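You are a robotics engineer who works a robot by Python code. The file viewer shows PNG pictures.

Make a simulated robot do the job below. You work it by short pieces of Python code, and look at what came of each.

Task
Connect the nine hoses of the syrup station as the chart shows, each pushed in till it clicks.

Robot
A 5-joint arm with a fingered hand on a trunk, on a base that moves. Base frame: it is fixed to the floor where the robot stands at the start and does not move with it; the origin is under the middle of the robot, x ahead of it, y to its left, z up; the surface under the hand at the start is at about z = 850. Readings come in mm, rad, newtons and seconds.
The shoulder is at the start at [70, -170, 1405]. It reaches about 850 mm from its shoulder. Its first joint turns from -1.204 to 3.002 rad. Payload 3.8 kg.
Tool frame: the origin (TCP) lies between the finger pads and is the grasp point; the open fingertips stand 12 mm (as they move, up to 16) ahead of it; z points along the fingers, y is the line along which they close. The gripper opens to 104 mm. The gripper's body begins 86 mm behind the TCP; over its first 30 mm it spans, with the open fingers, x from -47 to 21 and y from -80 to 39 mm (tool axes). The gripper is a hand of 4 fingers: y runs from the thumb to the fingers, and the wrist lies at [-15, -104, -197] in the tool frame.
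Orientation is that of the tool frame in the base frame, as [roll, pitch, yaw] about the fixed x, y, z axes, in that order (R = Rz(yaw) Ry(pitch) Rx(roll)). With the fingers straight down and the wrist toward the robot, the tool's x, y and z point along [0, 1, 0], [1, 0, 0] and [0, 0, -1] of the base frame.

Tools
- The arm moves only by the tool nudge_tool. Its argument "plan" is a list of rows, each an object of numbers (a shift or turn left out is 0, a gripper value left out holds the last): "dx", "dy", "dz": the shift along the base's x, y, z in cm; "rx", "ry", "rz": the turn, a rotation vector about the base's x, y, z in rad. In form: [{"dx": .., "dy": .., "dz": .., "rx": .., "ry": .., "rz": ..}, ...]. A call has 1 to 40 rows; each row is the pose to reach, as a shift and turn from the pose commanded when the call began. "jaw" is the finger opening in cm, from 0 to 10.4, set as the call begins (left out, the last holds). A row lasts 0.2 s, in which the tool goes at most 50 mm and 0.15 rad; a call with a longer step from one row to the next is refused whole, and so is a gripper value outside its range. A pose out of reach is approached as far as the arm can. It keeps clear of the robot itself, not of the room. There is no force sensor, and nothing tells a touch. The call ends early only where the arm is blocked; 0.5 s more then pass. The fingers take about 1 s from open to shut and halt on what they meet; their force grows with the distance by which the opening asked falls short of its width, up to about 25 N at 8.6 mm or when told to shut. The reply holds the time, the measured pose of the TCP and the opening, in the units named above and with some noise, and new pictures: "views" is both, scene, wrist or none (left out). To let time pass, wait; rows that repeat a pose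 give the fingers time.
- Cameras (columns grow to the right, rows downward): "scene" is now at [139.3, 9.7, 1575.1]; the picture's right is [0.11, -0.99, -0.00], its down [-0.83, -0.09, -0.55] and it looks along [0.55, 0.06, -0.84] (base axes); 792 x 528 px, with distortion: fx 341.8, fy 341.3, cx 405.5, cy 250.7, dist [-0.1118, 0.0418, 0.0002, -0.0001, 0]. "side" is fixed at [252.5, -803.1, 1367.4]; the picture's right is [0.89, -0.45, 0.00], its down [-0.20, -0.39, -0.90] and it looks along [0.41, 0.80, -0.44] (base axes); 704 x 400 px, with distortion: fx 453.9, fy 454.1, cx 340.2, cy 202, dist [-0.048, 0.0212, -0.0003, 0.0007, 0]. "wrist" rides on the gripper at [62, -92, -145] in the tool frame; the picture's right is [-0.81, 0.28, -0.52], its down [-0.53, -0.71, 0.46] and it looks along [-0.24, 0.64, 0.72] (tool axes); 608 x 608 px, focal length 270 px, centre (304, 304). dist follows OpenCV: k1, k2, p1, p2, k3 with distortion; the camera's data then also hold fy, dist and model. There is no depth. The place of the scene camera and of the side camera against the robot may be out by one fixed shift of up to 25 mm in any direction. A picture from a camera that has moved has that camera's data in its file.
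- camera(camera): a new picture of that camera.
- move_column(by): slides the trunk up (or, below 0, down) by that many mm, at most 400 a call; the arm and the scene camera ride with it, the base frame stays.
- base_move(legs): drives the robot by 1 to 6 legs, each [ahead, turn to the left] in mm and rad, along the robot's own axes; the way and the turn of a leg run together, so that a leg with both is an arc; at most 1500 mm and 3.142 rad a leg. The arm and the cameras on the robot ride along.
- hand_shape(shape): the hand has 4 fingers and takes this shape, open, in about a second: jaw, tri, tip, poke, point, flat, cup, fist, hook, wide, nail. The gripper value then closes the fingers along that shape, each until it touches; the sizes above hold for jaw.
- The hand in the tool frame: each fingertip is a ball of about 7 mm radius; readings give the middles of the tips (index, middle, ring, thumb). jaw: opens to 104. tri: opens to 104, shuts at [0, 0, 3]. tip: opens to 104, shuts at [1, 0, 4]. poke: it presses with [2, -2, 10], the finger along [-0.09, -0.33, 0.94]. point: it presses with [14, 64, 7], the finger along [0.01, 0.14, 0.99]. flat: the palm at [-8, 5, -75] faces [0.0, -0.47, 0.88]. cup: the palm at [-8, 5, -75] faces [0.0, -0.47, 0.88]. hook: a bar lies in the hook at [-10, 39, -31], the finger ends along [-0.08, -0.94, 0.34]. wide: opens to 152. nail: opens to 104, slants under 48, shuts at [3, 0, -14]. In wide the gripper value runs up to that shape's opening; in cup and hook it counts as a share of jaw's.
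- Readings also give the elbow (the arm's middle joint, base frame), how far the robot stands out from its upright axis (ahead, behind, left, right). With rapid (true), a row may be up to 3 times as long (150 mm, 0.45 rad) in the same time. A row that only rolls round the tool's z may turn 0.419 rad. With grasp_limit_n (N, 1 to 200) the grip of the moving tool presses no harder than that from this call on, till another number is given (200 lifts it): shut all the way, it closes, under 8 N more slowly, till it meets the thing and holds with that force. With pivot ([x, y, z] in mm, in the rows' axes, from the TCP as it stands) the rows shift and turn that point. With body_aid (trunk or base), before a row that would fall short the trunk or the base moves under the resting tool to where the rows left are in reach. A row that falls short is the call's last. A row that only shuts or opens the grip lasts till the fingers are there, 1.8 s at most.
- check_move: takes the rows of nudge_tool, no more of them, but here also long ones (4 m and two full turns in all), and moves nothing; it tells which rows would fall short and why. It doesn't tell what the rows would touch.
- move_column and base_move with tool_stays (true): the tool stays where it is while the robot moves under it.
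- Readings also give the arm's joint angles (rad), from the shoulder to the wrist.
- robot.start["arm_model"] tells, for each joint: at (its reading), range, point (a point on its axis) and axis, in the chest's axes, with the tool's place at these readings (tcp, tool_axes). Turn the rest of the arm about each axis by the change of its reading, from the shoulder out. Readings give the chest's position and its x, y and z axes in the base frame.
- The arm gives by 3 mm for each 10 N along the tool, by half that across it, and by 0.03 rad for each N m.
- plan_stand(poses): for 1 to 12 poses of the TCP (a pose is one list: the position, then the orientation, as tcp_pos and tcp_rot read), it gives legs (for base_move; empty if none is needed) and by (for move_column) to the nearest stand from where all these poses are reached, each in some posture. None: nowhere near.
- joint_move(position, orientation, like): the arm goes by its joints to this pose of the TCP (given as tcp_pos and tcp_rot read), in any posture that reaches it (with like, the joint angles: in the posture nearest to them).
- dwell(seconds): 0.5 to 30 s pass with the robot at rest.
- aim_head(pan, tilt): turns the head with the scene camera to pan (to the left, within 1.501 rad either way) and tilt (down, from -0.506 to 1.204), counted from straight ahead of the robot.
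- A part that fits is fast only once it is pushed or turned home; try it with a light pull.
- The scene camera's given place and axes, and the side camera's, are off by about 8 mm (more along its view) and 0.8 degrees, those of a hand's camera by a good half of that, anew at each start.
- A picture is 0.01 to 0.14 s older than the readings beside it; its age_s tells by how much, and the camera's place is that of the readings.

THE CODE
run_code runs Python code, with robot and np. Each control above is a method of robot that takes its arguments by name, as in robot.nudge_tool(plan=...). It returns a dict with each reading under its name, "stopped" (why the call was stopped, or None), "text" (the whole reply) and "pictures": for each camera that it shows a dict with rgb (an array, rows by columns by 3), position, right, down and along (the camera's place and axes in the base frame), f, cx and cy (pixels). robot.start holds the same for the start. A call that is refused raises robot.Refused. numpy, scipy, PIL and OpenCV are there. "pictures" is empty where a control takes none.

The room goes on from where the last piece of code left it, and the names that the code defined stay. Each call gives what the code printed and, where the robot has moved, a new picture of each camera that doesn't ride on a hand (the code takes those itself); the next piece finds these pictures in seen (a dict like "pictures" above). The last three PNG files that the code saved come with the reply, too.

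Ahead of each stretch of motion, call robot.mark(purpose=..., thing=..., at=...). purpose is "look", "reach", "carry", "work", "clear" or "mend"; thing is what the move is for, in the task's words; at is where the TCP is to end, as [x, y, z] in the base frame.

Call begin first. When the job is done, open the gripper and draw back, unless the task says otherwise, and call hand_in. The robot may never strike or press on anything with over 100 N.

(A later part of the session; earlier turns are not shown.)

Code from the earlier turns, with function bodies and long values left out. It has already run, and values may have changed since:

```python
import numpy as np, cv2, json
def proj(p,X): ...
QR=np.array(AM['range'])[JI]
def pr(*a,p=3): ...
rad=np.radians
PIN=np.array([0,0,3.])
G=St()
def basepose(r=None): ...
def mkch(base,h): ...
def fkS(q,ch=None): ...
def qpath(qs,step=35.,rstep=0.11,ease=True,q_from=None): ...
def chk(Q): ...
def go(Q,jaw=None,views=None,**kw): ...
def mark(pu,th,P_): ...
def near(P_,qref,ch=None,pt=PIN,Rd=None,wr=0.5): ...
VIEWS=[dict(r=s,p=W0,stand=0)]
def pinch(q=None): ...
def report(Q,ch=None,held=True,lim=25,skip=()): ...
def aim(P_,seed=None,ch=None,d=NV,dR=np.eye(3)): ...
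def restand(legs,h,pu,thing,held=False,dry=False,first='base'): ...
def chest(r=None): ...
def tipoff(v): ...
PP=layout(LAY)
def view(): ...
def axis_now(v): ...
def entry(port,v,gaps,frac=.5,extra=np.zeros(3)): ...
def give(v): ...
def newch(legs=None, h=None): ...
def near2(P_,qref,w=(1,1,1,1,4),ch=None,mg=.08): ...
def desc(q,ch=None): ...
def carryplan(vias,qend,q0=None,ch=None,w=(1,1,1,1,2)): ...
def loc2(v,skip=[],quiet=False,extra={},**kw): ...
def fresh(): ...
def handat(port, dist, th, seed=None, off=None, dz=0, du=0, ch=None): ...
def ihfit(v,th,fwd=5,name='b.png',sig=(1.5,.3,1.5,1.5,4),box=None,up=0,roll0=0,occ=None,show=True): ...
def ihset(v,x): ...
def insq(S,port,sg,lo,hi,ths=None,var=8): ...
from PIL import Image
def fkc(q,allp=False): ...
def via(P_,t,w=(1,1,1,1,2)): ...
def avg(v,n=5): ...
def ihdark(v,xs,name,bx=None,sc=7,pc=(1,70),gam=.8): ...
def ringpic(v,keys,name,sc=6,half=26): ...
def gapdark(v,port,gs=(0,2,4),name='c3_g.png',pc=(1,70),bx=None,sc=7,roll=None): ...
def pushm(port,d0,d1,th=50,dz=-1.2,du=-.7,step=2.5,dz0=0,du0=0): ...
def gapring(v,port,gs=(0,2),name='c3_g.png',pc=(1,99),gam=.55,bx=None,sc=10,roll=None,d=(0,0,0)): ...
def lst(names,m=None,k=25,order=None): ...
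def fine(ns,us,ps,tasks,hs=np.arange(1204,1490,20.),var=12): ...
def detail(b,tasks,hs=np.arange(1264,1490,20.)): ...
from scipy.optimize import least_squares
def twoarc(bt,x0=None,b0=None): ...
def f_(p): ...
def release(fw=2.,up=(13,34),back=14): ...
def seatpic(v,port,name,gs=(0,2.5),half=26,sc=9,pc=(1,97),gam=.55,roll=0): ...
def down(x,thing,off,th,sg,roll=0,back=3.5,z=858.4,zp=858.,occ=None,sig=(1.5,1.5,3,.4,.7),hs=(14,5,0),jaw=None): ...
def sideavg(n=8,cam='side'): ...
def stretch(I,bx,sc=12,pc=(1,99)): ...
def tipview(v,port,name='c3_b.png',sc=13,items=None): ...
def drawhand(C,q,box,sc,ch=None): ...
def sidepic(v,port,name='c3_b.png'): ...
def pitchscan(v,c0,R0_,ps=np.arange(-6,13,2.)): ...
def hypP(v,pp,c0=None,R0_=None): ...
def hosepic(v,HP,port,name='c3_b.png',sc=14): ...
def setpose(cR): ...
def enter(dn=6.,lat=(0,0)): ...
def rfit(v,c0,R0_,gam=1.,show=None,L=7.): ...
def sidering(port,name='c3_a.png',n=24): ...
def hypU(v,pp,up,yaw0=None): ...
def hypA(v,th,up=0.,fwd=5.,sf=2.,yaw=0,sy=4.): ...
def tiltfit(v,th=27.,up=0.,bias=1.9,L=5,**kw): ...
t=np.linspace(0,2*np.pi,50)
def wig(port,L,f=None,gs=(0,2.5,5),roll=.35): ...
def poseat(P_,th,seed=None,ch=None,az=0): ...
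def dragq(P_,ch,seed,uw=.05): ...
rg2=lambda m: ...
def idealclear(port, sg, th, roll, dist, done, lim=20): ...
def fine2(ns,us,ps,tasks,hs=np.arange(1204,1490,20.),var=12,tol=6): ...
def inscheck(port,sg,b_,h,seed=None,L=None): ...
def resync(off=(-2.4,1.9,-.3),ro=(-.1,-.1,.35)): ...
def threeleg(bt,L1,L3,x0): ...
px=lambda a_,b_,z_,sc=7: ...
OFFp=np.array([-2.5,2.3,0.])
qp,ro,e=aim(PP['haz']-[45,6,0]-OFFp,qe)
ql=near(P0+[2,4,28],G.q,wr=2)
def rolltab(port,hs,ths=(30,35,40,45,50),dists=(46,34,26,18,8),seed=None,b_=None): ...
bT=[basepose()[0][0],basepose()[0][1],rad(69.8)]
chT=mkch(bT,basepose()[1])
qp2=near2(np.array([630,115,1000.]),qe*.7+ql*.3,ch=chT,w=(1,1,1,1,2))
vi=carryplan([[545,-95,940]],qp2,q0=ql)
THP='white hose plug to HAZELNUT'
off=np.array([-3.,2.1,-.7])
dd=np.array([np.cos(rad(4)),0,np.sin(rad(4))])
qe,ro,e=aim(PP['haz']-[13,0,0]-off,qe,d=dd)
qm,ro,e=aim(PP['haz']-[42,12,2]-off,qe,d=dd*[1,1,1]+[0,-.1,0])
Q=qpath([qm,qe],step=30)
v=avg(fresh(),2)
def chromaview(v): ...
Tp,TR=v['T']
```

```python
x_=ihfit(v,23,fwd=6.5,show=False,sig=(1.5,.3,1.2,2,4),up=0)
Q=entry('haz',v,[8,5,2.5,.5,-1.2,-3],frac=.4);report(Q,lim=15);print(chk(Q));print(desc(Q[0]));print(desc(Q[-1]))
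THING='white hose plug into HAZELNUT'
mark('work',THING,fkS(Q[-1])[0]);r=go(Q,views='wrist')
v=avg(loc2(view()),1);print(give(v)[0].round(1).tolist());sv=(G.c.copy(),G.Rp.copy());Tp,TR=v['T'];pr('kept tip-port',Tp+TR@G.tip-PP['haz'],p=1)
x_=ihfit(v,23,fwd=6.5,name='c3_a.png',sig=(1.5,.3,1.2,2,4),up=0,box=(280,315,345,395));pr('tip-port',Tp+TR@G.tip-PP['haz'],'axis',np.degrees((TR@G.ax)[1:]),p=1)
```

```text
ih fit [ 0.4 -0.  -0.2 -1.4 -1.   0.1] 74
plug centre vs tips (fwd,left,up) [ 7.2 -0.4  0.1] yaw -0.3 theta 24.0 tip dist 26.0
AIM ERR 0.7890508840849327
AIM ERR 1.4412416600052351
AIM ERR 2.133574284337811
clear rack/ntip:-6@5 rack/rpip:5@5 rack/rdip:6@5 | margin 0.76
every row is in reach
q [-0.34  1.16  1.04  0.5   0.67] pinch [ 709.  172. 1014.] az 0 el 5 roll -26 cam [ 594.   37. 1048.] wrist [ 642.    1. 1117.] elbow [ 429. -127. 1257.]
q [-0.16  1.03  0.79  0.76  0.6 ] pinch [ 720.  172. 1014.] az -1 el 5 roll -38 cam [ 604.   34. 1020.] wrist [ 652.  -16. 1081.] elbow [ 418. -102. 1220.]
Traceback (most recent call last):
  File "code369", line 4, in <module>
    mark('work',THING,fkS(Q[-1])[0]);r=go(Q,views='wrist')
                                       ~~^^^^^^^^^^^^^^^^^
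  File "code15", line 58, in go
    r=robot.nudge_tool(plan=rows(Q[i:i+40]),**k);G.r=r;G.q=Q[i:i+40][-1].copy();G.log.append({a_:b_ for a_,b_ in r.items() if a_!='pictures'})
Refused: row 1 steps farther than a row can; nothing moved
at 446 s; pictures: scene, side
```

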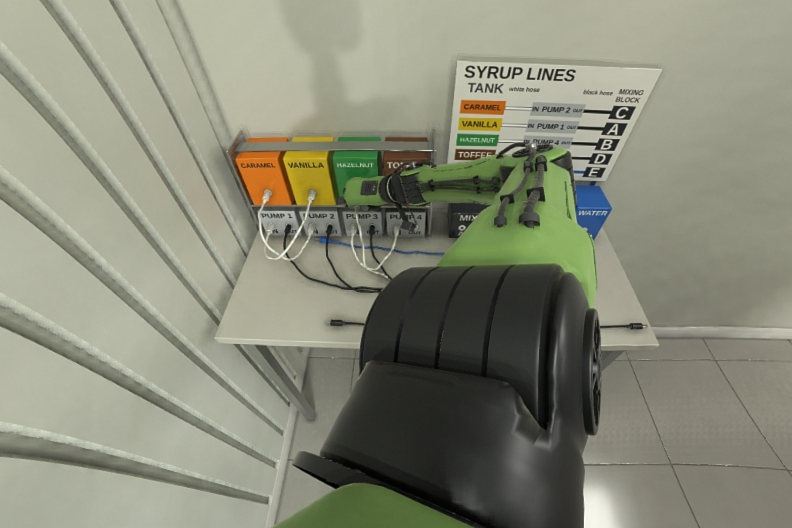

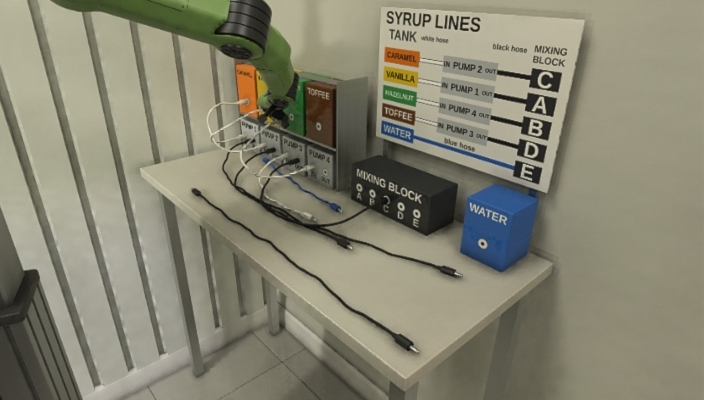

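```python
def aimr(P_,seed,roll,pitch,dR=np.eye(3),ch=None,wy=25.,wr=8.,wp=60.,yaw=0):
    ch=ch or chest()
    def f(q):
        p_,R=fkS(q,ch);a_=dR@R@G.ax
        return np.r_[5*(p_+R@G.tip-P_),wy*(a_[1]-np.sin(rad(yaw))),wp*(a_[2]-np.sin(rad(pitch))),wr*(np.arcsin(-R[2,1])-rad(roll))]
    so=least_squares(f,seed,bounds=(QR[:,0]+.015,QR[:,1]-.015));return so.x
def entry2(port,v,gaps,pitch,roll=None,extra=np.zeros(3),**kw):
    p_,R=fkS(G.q);r0=np.degrees(np.arcsin(-R[2,1]));roll=r0 if roll is None else roll;p0=np.degrees(np.arcsin(axis_now(v)[2]));Q=[];q=G.q
    for i,g_ in enumerate(gaps):
        t=min(1,(i+1)/2);q=aimr(PP[port]-[g_,0,0]-tipoff(v)+extra,q,r0+(roll-r0)*t,p0+(pitch-p0)*t,dR=v['dR'],**kw);Q.append(q);p_,R=fkS(q);a_=v['dR']@R@G.ax
        pr(g_,q,'yaw,pitch',np.degrees(a_[1:]).round(1),'roll',round(np.degrees(np.arcsin(-R[2,1])),1),p=2)
    return np.array(Q)
for pt in (7,5.5):
    Q=entry2('haz',v,[8,5,2.5,.5,-1.2,-3],pt,wr=12);report(Q,lim=15)
```

```text
8 [-0.4   1.21  1.15  0.32  0.65] yaw,pitch [-1.1  8. ] roll -20.0
5 [-0.38  1.19  1.12  0.35  0.65] yaw,pitch [-1.9  7.3] roll -21.8
2.5 [-0.36  1.18  1.1   0.37  0.65] yaw,pitch [-2.4  7.4] roll -22.7
0.5 [-0.35  1.17  1.09  0.38  0.64] yaw,pitch [-2.7  7.4] roll -23.4
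-1.2 [-0.34  1.16  1.08  0.39  0.64] yaw,pitch [-3.1  7.4] roll -24.0
-3 [-0.32  1.15  1.06  0.39  0.63] yaw,pitch [-3.4  7.5] roll -24.6
clear rack/ntip:-7@5 rack/rpip:5@5 rack/rdip:7@5 rack/plug:14@5 | margin 0.75
8 [-0.4   1.21  1.14  0.34  0.66] yaw,pitch [-1.4  7.3] roll -20.7
5 [-0.37  1.19  1.11  0.37  0.68] yaw,pitch [-2.4  5.9] roll -23.1
2.5 [-0.36  1.17  1.09  0.38  0.67] yaw,pitch [-2.9  5.9] roll -24.0
0.5 [-0.34  1.17  1.08  0.39  0.67] yaw,pitch [-3.3  6. ] roll -24.6
-1.2 [-0.33  1.16  1.06  0.4   0.67] yaw,pitch [-3.6  6. ] roll -25.2
-3 [-0.32  1.15  1.05  0.41  0.66] yaw,pitch [-3.9  6. ] roll -25.7
clear rack/ntip:-7@5 rack/rpip:4@5 rack/rdip:6@5 rack/plug:14@5 | margin 0.75
at 446 s; pictures: none, as the robot has not moved
```

```python
Q=entry2('haz',v,[8,5,2.5,.5,-1.2,-3],6.5,wr=12);print(chk(Q))
mark('work',THING,fkS(Q[-1])[0]);r=go(Q,views='wrist')
v=avg(loc2(view()),1);print(give(v)[0].round(1).tolist());sv=(G.c.copy(),G.Rp.copy());Tp,TR=v['T'];pr('kept tip-port',Tp+TR@G.tip-PP['haz'],p=1)
x_=ihfit(v,23,fwd=6.5,name='c3_a.png',sig=(1.5,.3,1.2,2,4),up=0,box=(280,315,345,395));pr('tip-port',Tp+TR@G.tip-PP['haz'],'axis',np.degrees((TR@G.ax)[1:]),p=1)
```

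```text
8 [-0.4   1.21  1.15  0.33  0.65] yaw,pitch [-1.2  7.8] roll -20.2
5 [-0.38  1.19  1.12  0.36  0.66] yaw,pitch [-2.1  6.8] roll -22.3
2.5 [-0.36  1.18  1.1   0.37  0.66] yaw,pitch [-2.5  6.9] roll -23.1
0.5 [-0.35  1.17  1.08  0.38  0.65] yaw,pitch [-2.9  6.9] roll -23.8
-1.2 [-0.33  1.16  1.07  0.39  0.65] yaw,pitch [-3.2  7. ] roll -24.4
-3 [-0.32  1.15  1.06  0.4   0.64] yaw,pitch [-3.6  7. ] roll -25.0
every row is in reach
t 447.9 stop None pinch [ 714.5  175.7 1011. ] err [-6.   1.8 -1.8] [0.13 0.11 0.56] gap 10.4 dq [-0.004 -0.003  0.013 -0.005 -0.002] base [-39.1  -9.3] 69.71 1395.6
marks p2b p2m p3a p3b p3m maxres 0.13 d [ 0.2  1.1 -0.5  0.  -0.  -0.7] pinch [ 714.7  177.5 1011.4] off [-5.7  3.6 -1.3]
[[-5.9, 1.7, -1.8], [-4.5, 2.6, -1.9], [-5.9, 3.3, 0.2]]
kept tip-port [0.4 2.8 0. ]
ih fit [-0.7 -0.1 -0.3  0.3 -4.1  0.2] 85
plug centre vs tips (fwd,left,up) [ 6.5 -0.5 -0.4] yaw 2.7 theta 27.1 tip dist 26.2
tip-port [-0.9  3.6 -1.4] axis [-1.8  4.3]
at 448 s; pictures: scene, side, c3_a.png
```

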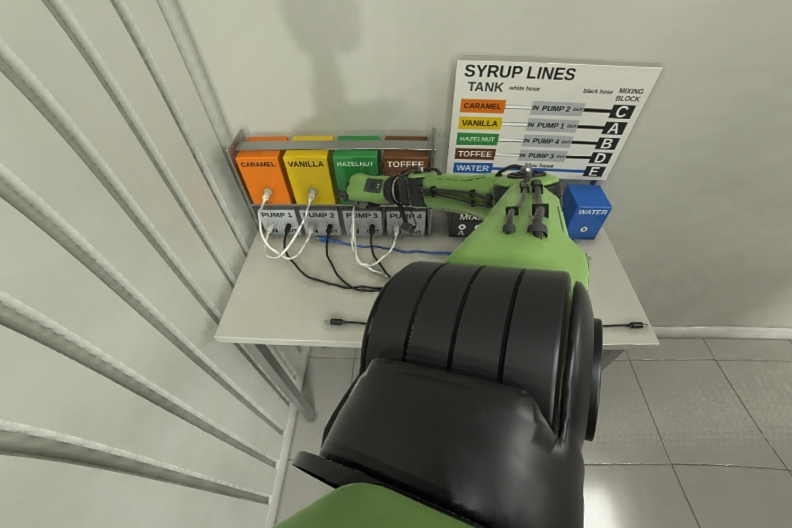

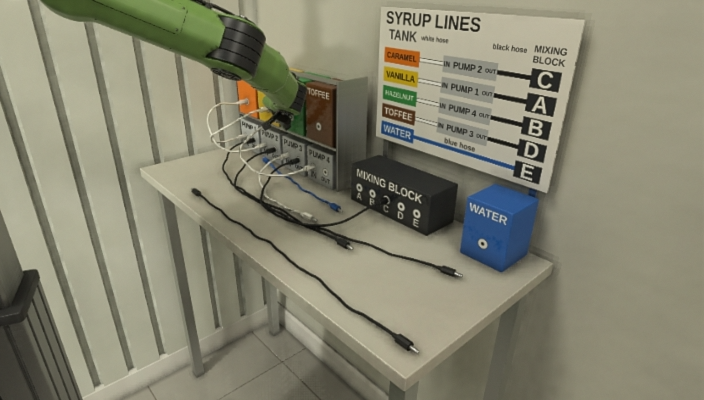

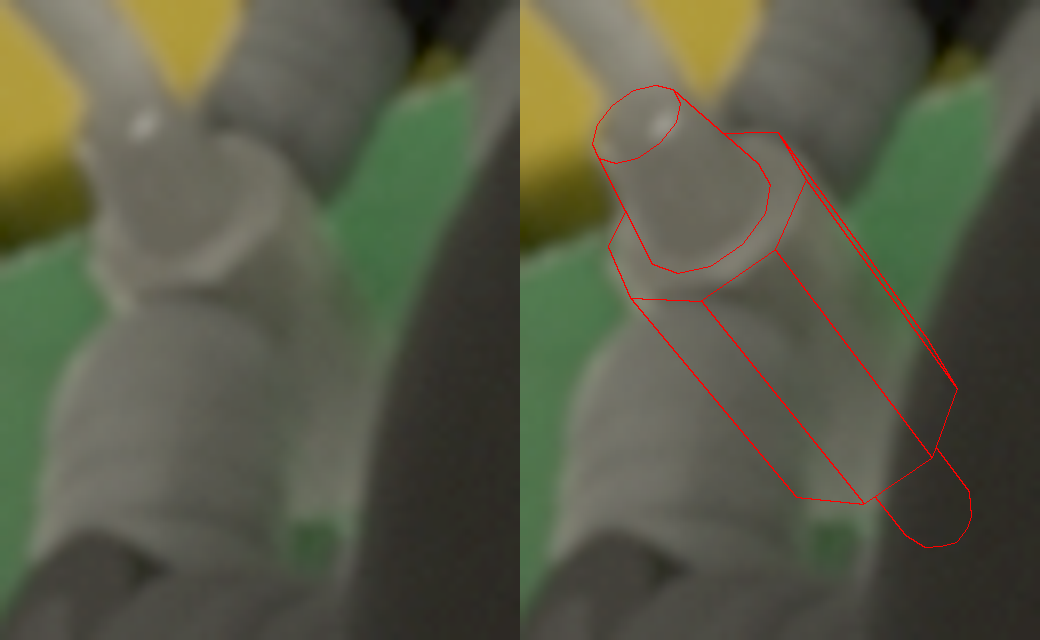

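```python
v=avg(fresh(),4);Tp,TR=v['T'];print(G.r['fingertips'])
for th0 in (27,32):
    x_=ihfit(v,th0,fwd=6.,name='c3_a.png',sig=(1.5,.5,1.2,3,4),up=0,box=(275,312,345,395));pr('tip-port',Tp+TR@G.tip-PP['haz'],'axis',np.degrees((TR@G.ax)[1:]),p=1)
Cs_=sideavg(10);uv=proj(Cs_,[PP['haz']])[0];u0=uv.round().astype(int);bx=(u0[0]-25,u0[1]-18,u0[0]+15,u0[1]+18);im=stretch(Cs_['avg'],bx,22,(0,100)).copy()
for R2 in (3.8,10.8):
    for a_ in (proj(Cs_,PP['haz']+np.c_[0*t,R2*np.cos(t),R2*np.sin(t)])-[bx[0],bx[1]]+.5)*22: cv2.circle(im,tuple(a_.round().astype(int).tolist()),1,(0,255,255),-1)
Cc=sideavg(10,'scene');uv=proj(Cc,[PP['haz']])[0];u0=uv.round().astype(int);bx=(u0[0]-25,u0[1]-18,u0[0]+15,u0[1]+18);im2=stretch(Cc['avg'],bx,22,(0,100)).copy()
for R2 in (3.8,10.8):
    for a_ in (proj(Cc,PP['haz']+np.c_[0*t,R2*np.cos(t),R2*np.sin(t)])-[bx[0],bx[1]]+.5)*22: cv2.circle(im2,tuple(a_.round().astype(int).tolist()),1,(0,255,255),-1)
Image.fromarray(np.hstack([im,im2])).save('c3_b.png')
Image.fromarray(np.hstack([stretch(vv['avg'],(265,300,365,420),7,(1,99)) for vv in (VIEWS[-3],v)])).save('c3_c.png')
```

```text
marks p2b p2m p3a p3b p3m maxres 0.13 d [ 0.2  1.1 -0.5  0.1 -0.  -0.7] pinch [ 714.7  177.5 1011.4] off [-5.7  3.6 -1.3]
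[[3.5, 12.7, -14.5], [-8.8, -1.8, -58.6], [-25.3, -4.2, -64.4], [4.7, -13.4, -15.6]]
ih fit [-0.6 -0.5 -0.6 -0.7 -1.8  0.7] 88
plug centre vs tips (fwd,left,up) [ 6.2 -1.  -0.7] yaw 1.6 theta 28.7 tip dist 26.2
tip-port [-1.2  3.2 -3. ] axis [-2.2  2.4]
ih fit [-1.  -0.1 -0.3  2.9  2.8  0.1] 89
plug centre vs tips (fwd,left,up) [ 5.8 -0.3 -0.4] yaw 5.1 theta 29.3 tip dist 26.2
tip-port [-1.6  5.5 -2.1] axis [1.3 3.3]
at 448 s; pictures: c3_a.png, c3_b.png, c3_c.png
```

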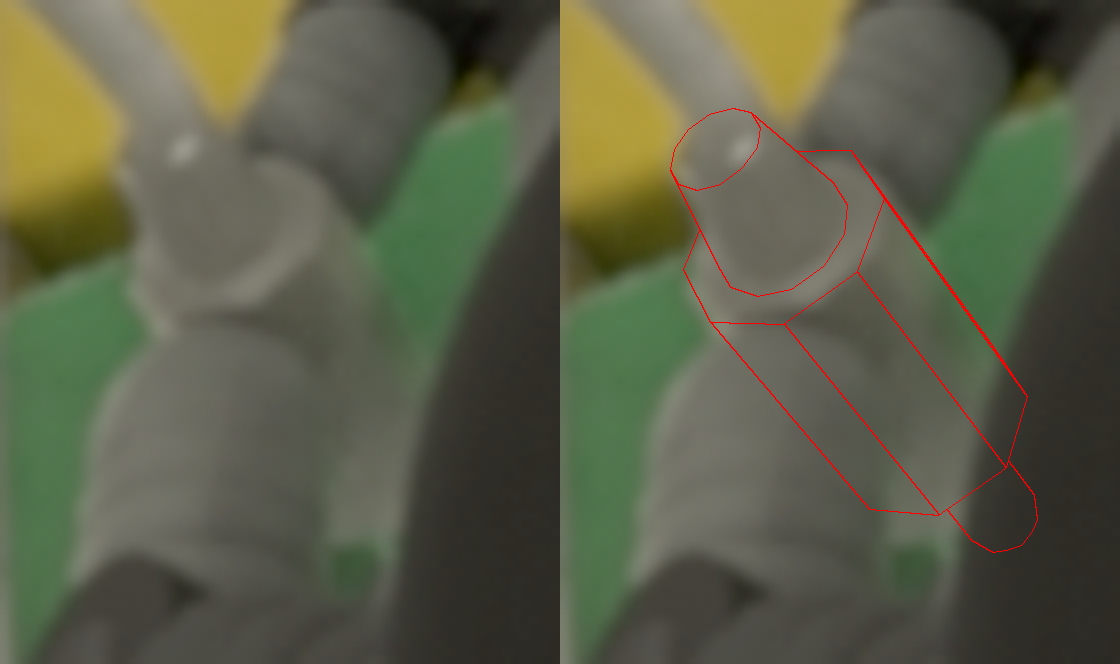

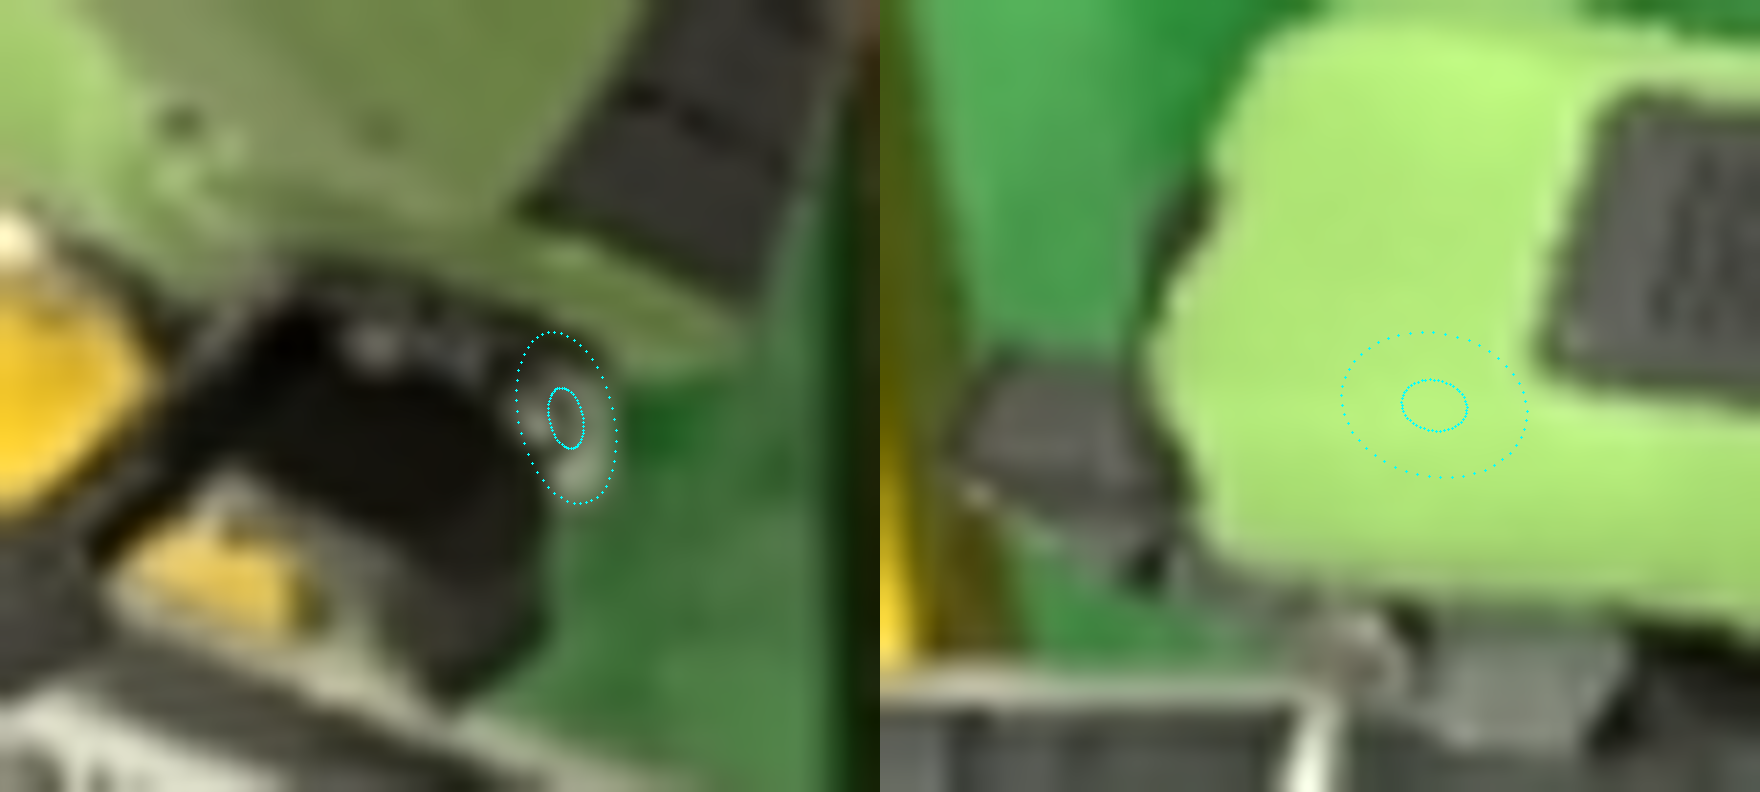

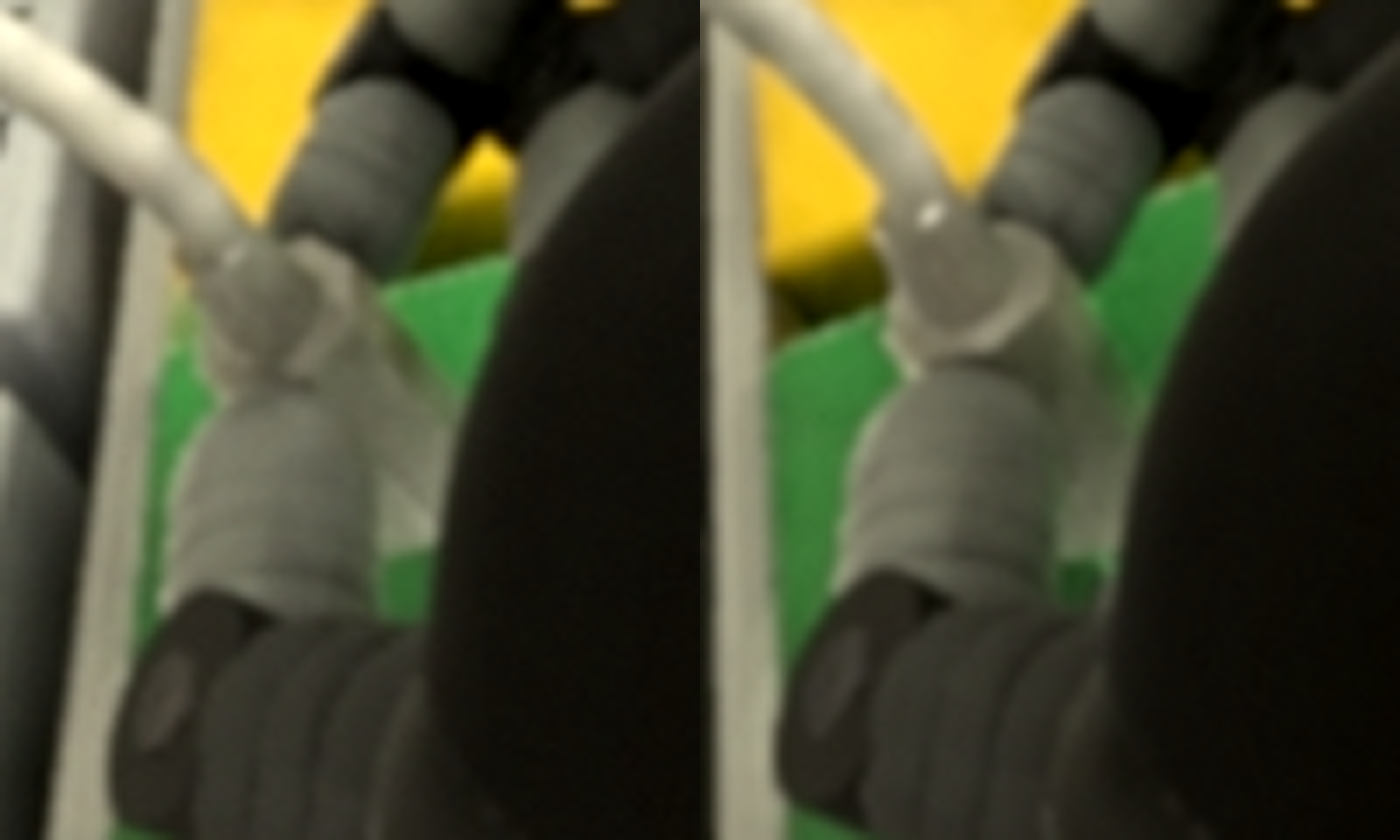

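```python
Cs_=sideavg(30);uv=proj(Cs_,[PP['haz']])[0];u0=uv.round().astype(int);bx=(u0[0]-7,u0[1]-7,u0[0]+6,u0[1]+7);print(uv,bx)
print(Cs_['avg'][...,0][bx[1]:bx[3],bx[0]:bx[2]].round().astype(int))
im=stretch(Cs_['avg'],bx,50,(0,100));im2=im.copy()
for R2 in (3.8,10.8):
    for a_ in (proj(Cs_,PP['haz']+np.c_[0*t,R2*np.cos(t),R2*np.sin(t)])-[bx[0],bx[1]]+.5)*50: cv2.circle(im2,tuple(a_.round().astype(int).tolist()),2,(0,255,255),-1)
for s_ in range(0,16,2): a_=(proj(Cs_,[PP['haz']-s_*np.array([.985,-.13,.11])])[0]-[bx[0],bx[1]]+.5)*50;cv2.circle(im2,tuple(a_.round().astype(int).tolist()),3,(255,0,0),-1)
uv2=proj(Cs_,[PP['tof']])[0];u2=uv2.round().astype(int);b2=(u2[0]-7,u2[1]-7,u2[0]+6,u2[1]+7);im3=stretch(Cs_['avg'],b2,50,(0,100)).copy()
for R2 in (3.8,10.8):
    for a_ in (proj(Cs_,PP['tof']+np.c_[0*t,R2*np.cos(t),R2*np.sin(t)])-[b2[0],b2[1]]+.5)*50: cv2.circle(im3,tuple(a_.round().astype(int).tolist()),2,(0,255,255),-1)
Image.fromarray(np.hstack([im,im2,im3])).save('c3_a.png');SAH=Cs_['avg'].copy()
ihdark(v,[(5.5,-.3,0,-5,24,.1),(5.5,-.3,0,-8,25,.1),(5.5,-.3,0,-3,28,.1)],'c3_b.png',sc=7,pc=(1,95),bx=(275,312,340,395))
```

```text
[291.21 116.49] (np.int64(284), np.int64(109), np.int64(297), np.int64(123))
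[[59 61 60 59 57 58 64 74 70 51 36 29 28]
 [40 45 56 59 58 58 58 64 65 65 61 52 38]
 [37 27 36 42 46 55 58 61 60 61 63 66 62]
 [39 26 36 34 27 26 35 57 63 64 63 60 60]
 [44 46 39 44 33 29 24 25 36 56 67 65 62]
 [31 32 40 47 22 22 33 40 33 43 64 65 64]
 [12 12 18 30 21 34 44 59 62 50 43 42 41]
 [11 11 11 14 26 52 63 47 68 60 30 24 24]
 [13 12 12 11 18 45 79 57 66 63 28 20 22]
 [13 13 13 13 14 22 37 52 78 66 31 23 25]
 [14 13 13 14 17 18 31 79 88 65 37 32 35]
 [14 14 14 17 20 20 25 64 70 52 38 36 40]
 [14 15 17 20 22 19 21 46 46 40 37 37 40]
 [22 19 21 23 22 19 26 46 43 37 35 38 39]]
at 448 s; pictures: c3_a.png, c3_b.png
```

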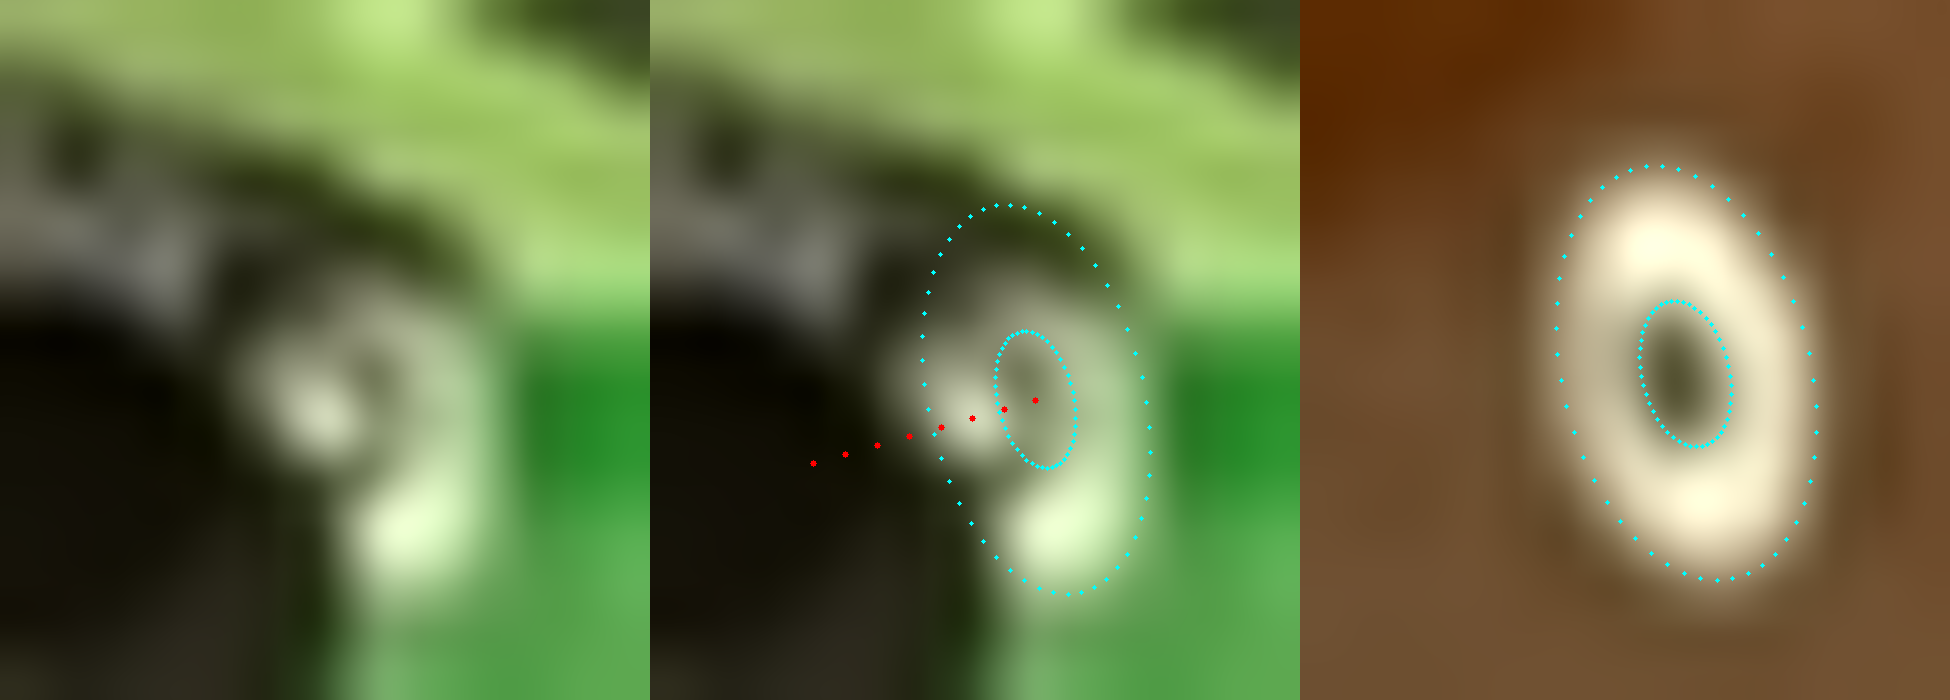

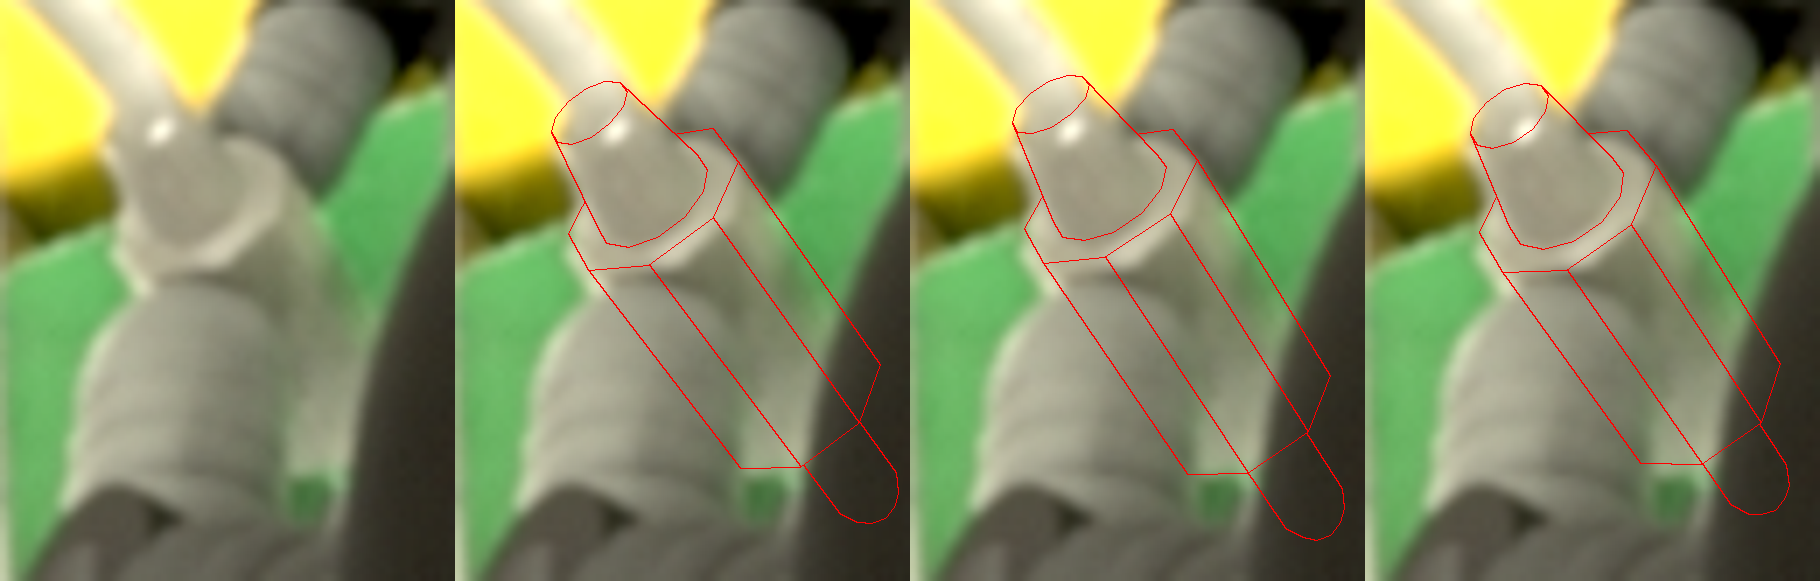

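```python
OFFp=np.array([-3.2,1.1,-1.1]);qt=handat('haz',31.8,36,G.q,dz=-.2,du=-.9);print(desc(qt))
Q=[];P0=pinch(G.q);P1=pinch(qt)
for t_ in (.33,.67): Q.append(near(P0+(P1-P0)*t_,G.q*(1-t_)+qt*t_,wr=.5))
Q.append(qt);print(chk(np.array(Q)))
mark('work',THING,fkS(qt)[0]);r=go(Q,views='wrist')
v=avg(loc2(view()),1);print(give(v)[0].round(1).tolist(),r['fingertips']);Tp,TR=v['T'];print((Tp+TR@PIN-PP['haz']).round(1))
Image.fromarray(np.hstack([stretch(vv['avg'],(265,300,365,420),7,(1,99)) for vv in (VIEWS[-2],v)])).save('c3_c.png')
def sidezoom(port,name='c3_a.png',n=12,w=7):
    Cs_=sideavg(n);uv=proj(Cs_,[PP[port]])[0];u0=uv.round().astype(int);bx=(u0[0]-w-3,u0[1]-w,u0[0]+w-1,u0[1]+w);im=stretch(Cs_['avg'],bx,45,(0,100));im2=im.copy();t=np.linspace(0,2*np.pi,50)
    for R2 in (3.8,10.8):
        for a_ in (proj(Cs_,PP[port]+np.c_[0*t,R2*np.cos(t),R2*np.sin(t)])-[bx[0],bx[1]]+.5)*45: cv2.circle(im2,tuple(a_.round().astype(int).tolist()),2,(0,255,255),-1)
    for s_ in range(0,18,2): a_=(proj(Cs_,[PP[port]-[s_,0,0]])[0]-[bx[0],bx[1]]+.5)*45;cv2.circle(im2,tuple(a_.round().astype(int).tolist()),3,(255,0,0),-1)
    Image.fromarray(np.hstack([im,im2])).save(name);return Cs_
Cs_=sidezoom('haz',n=6)
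```

```text
q [-0.43  1.24  1.22  0.16  0.65] pinch [ 720.  171. 1016.] az 0 el 6 roll -15 cam [ 588.   57. 1062.] wrist [ 626.   31. 1142.] elbow [ 439. -131. 1285.]
every row is in reach
t 449.2 stop None pinch [ 716.   172.8 1014.6] err [-4.1  2.  -1.6] [0.01 0.25 0.29] gap 10.0 dq [-0.003 -0.004  0.011 -0.004 -0.004] base [-39.1  -9.3] 69.71 1395.6
marks p2b p3a p3b p3m maxres 0.1 d [ 1.3 -0.6  0.2 -0.3 -0.4 -0.4] pinch [ 716.4  172.9 1014.8] off [-3.6  2.1 -1.3]
[[-4.0, 2.0, -1.5], [-4.3, 1.8, -2.2], [-5.7, 3.4, -1.4]] [[3.6, 11.9, -12.7], [-8.8, -1.8, -58.6], [-25.3, -4.2, -64.4], [2.3, -14.0, -14.3]]
[-32.3  -0.1  -0.4]
at 449 s; pictures: scene, side, c3_c.png, c3_a.png
```

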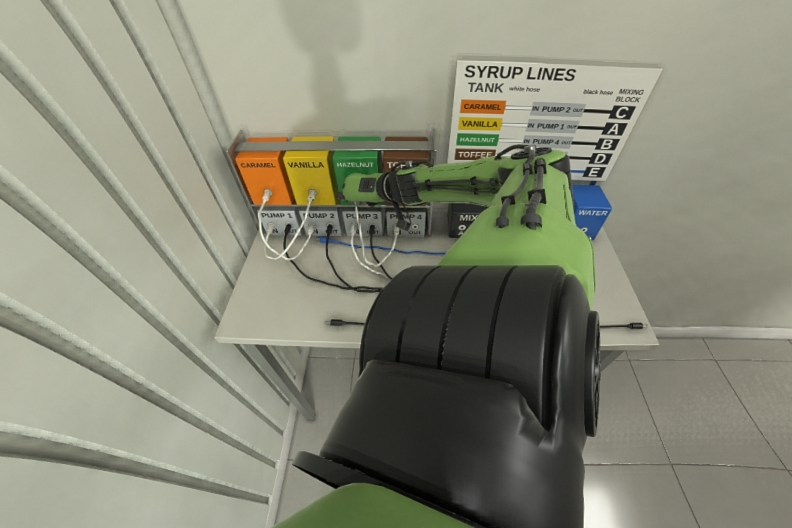

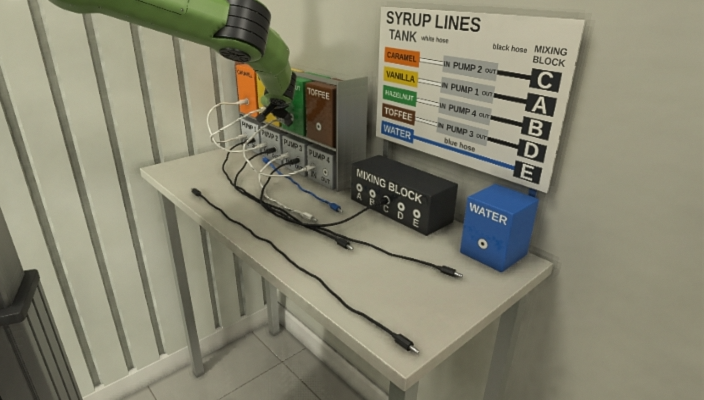

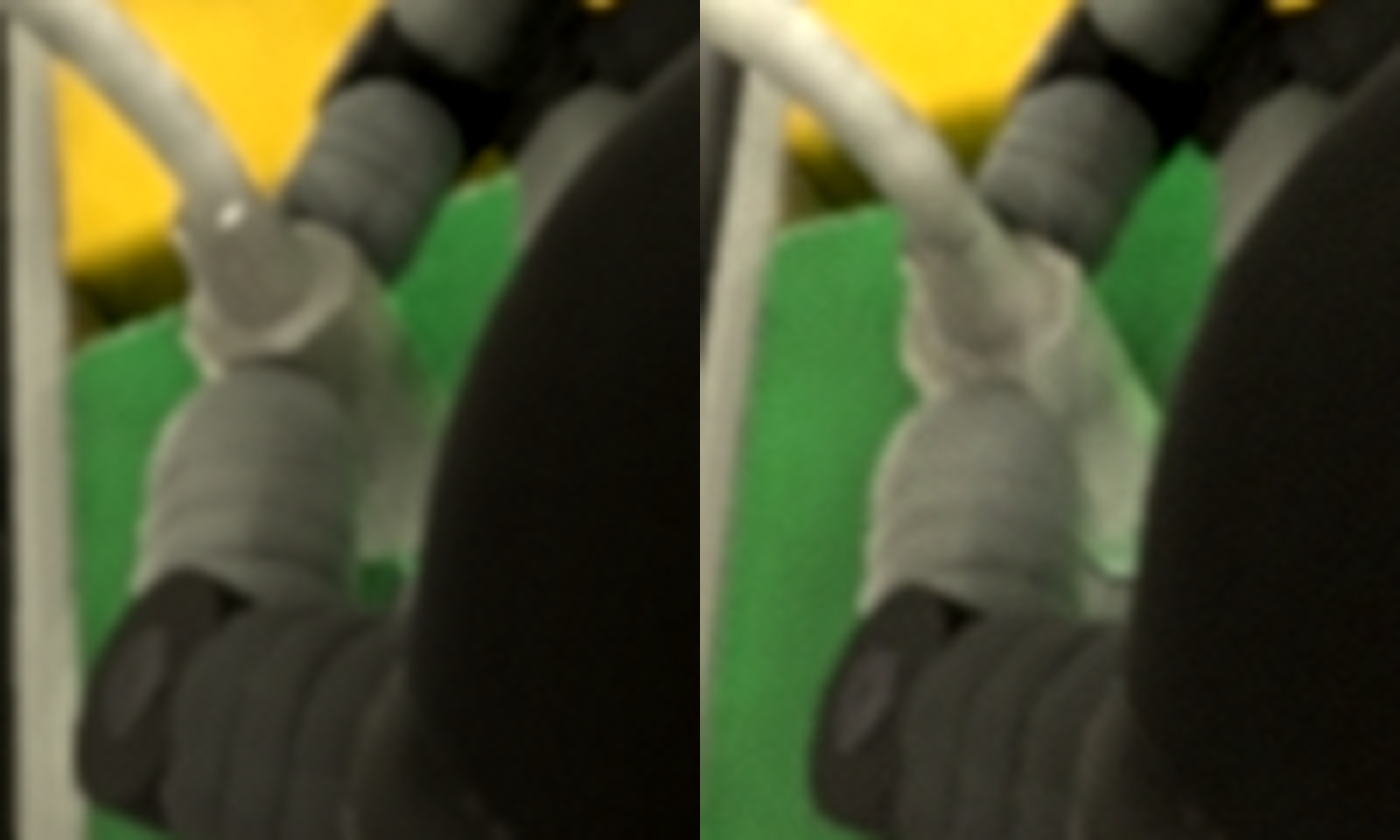

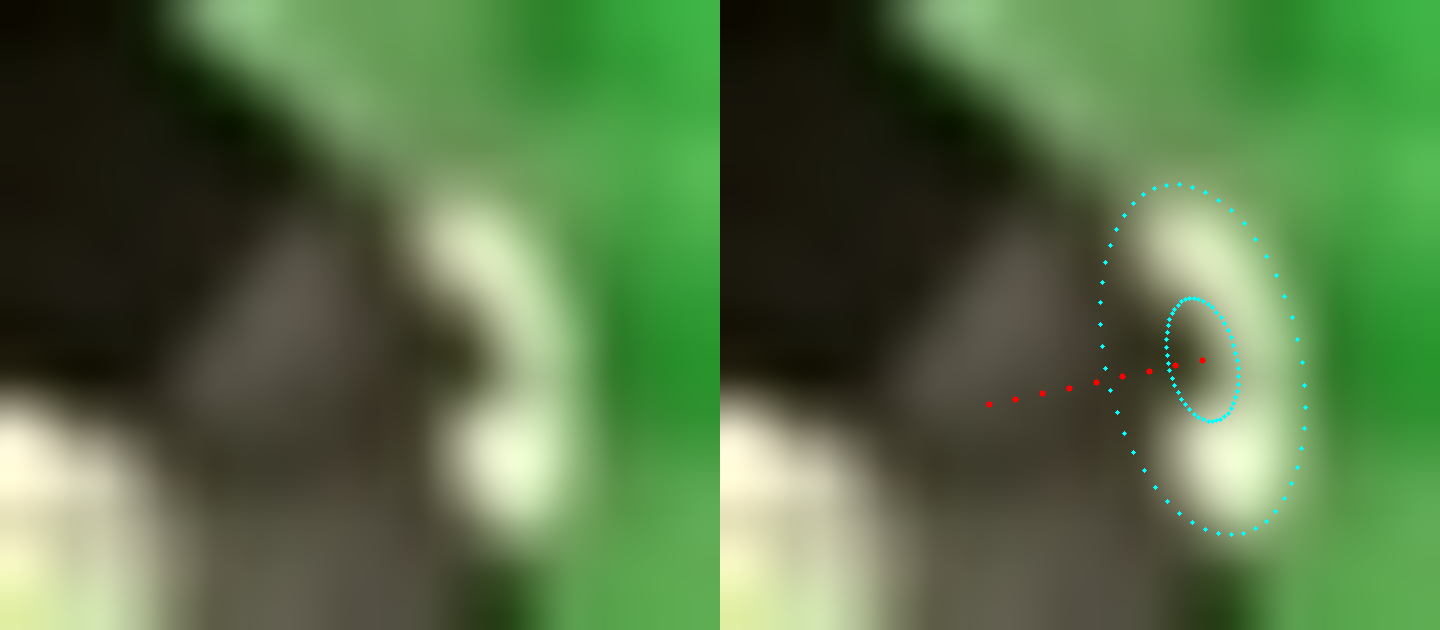

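```python
OFFp=np.array([-3.2,1.7,-1.2]);ihset(v,(7,-.3,0,0,35,.1))
L_=[(30,37.5),(28,40),(26,42.5),(24,45),(22,47.5),(19.5,50)];Q=[];q=G.q
for d_,th_ in L_: q=handat('haz',d_,th_,q,dz=-.2,du=-.2);Q.append(q)
report(Q,held=False,lim=12);print(chk(np.array(Q)),desc(Q[-1]))
mark('work',THING,fkS(Q[-1])[0]);r=go(Q,views='wrist')
v=avg(loc2(view()),2);print(give(v)[0].round(1).tolist(),r['fingertips']);Tp,TR=v['T'];print((Tp+TR@PIN-PP['haz']).round(1))
gapring(v,'haz',(0,3,6),'c3_a.png',roll=0,sc=7,gam=.8)
```

```text
plug centre vs tips (fwd,left,up) [ 6.8 -0.3  0.3] yaw 0.1 theta 35.0 tip dist 26.0
clear rack/rpip:5@5 rack/rdip:7@5 rack/ttip:9@5 rack/tip2:9@5 rack/itip:10@5 | margin 0.73
every row is in reach q [-0.39  1.21  1.31 -0.11  0.33] pinch [ 732.  171. 1016.] az 0 el 14 roll -4 cam [ 589.   67. 1050.] wrist [ 606.   57. 1140.] elbow [ 436. -129. 1273.]
t 450.9 stop None pinch [ 725.3  173.7 1015.4] err [-7.   2.8 -0.9] [-0.03  0.46  0.34] gap 10.3 dq [-0.005 -0.006  0.017 -0.009 -0.001] base [-39.1  -9.3] 69.71 1395.6
marks p2b p3a p3b p3m p4a maxres 0.19 d [ 0.8 -0.7 -0.2  0.1 -0.3 -1.1] pinch [ 725.1  173.6 1015.2] off [-7.1  2.6 -1.1]
[[-6.9, 2.8, -0.8], [-6.3, 2.5, -3.2], [-8.9, 3.9, -0.8]] [[4.5, 12.1, -12.3], [-8.8, -1.8, -58.6], [-25.3, -4.2, -64.4], [4.2, -13.8, -16.5]]
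[-23.5   0.5  -0. ]
at 451 s; pictures: scene, side, c3_a.png
```

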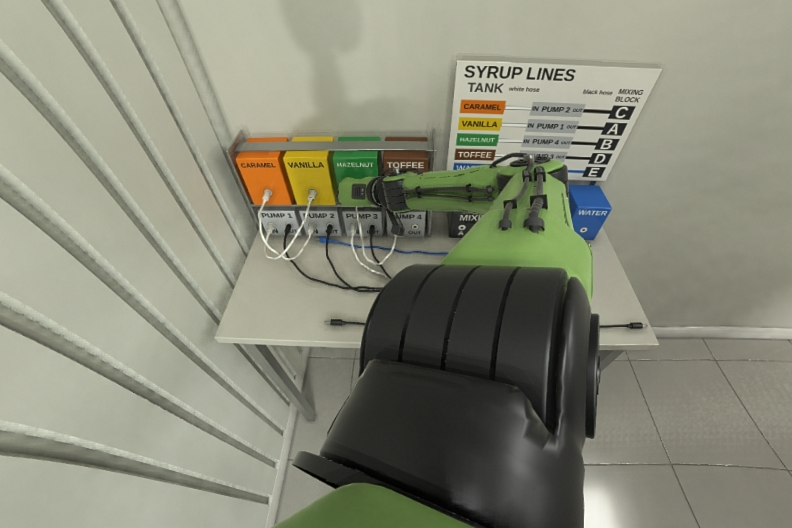

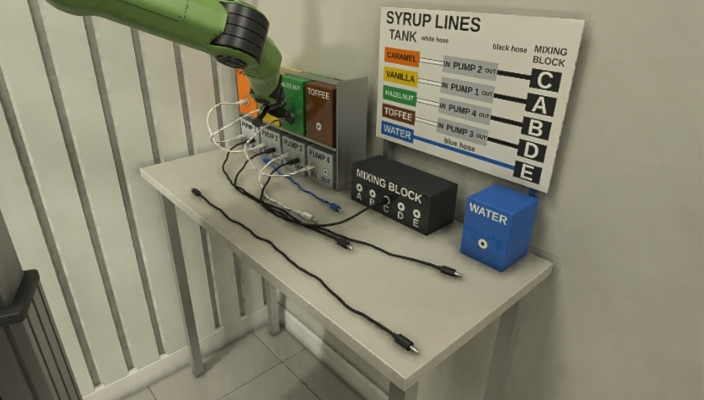

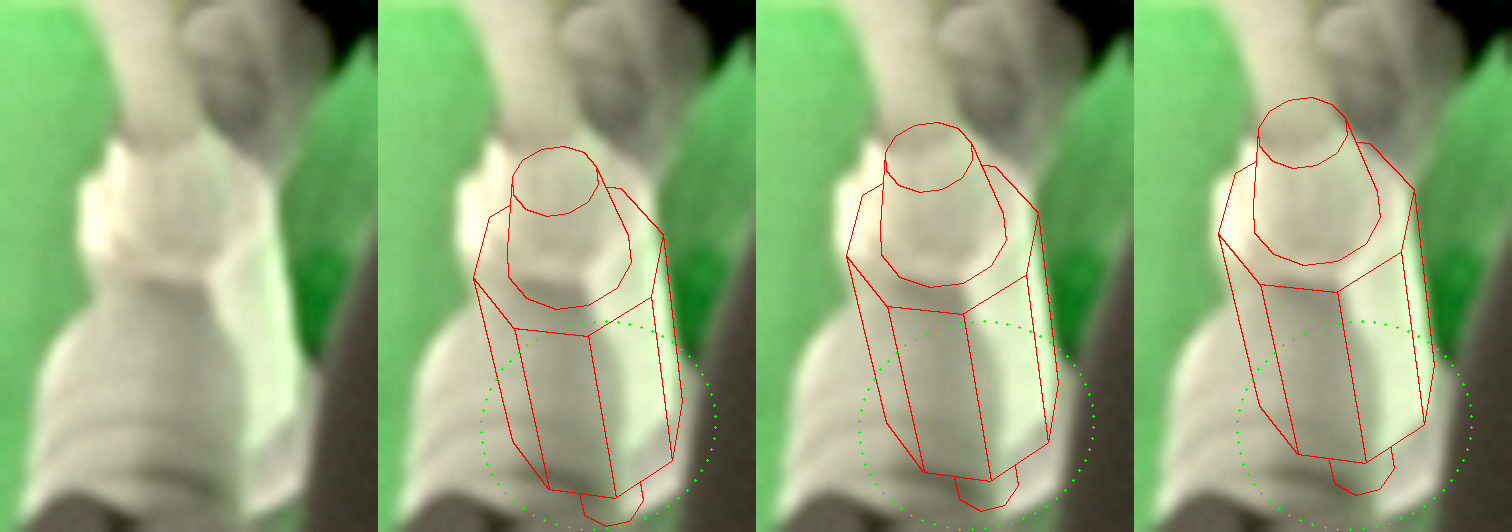

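```python
Q=[G.q]+pushm('haz',19.5,6,51.5,dz=-1.2,du=-2.2,dz0=-.2,du0=-.6);print(chk(np.array(Q)))
mark('work',THING,fkS(Q[-1])[0]);r=go(Q,jaw=0,grasp_limit_n=24,views='wrist')
v=avg(loc2(view()),2);print(give(v)[0].round(1).tolist(),r['fingertips']);Tp,TR=v['T'];print((Tp+TR@PIN-PP['haz']).round(1))
gapring(v,'haz',(0,2,4),'c3_a.png',roll=0,sc=7,gam=.8)
```

```text
every row is in reach
t 452.5 stop None pinch [ 733.2  172.7 1015.4] err [-12.6   4.    0.1] [0.07 0.27 0.74] gap 10.4 dq [-0.007 -0.008  0.027 -0.012 -0.007] base [-39.1  -9.3] 69.71 1395.6
marks p2b p2m p3a p3b p3m p4a maxres 0.17 d [ 1.1 -0.2 -0.3 -1.  -0.3 -0.9] pinch [ 733.4  173.6 1015.1] off [-12.4   4.7  -0.1]
[[-12.5, 3.8, 0.2], [-9.4, 4.8, -4.3], [-14.4, 6.0, 0.3]] [[3.7, 10.9, -13.9], [-8.8, -1.8, -58.6], [-25.3, -4.2, -64.4], [5.3, -13.8, -16.0]]
[-15.3   0.6  -0.1]
at 453 s; pictures: scene, side, c3_a.png
```

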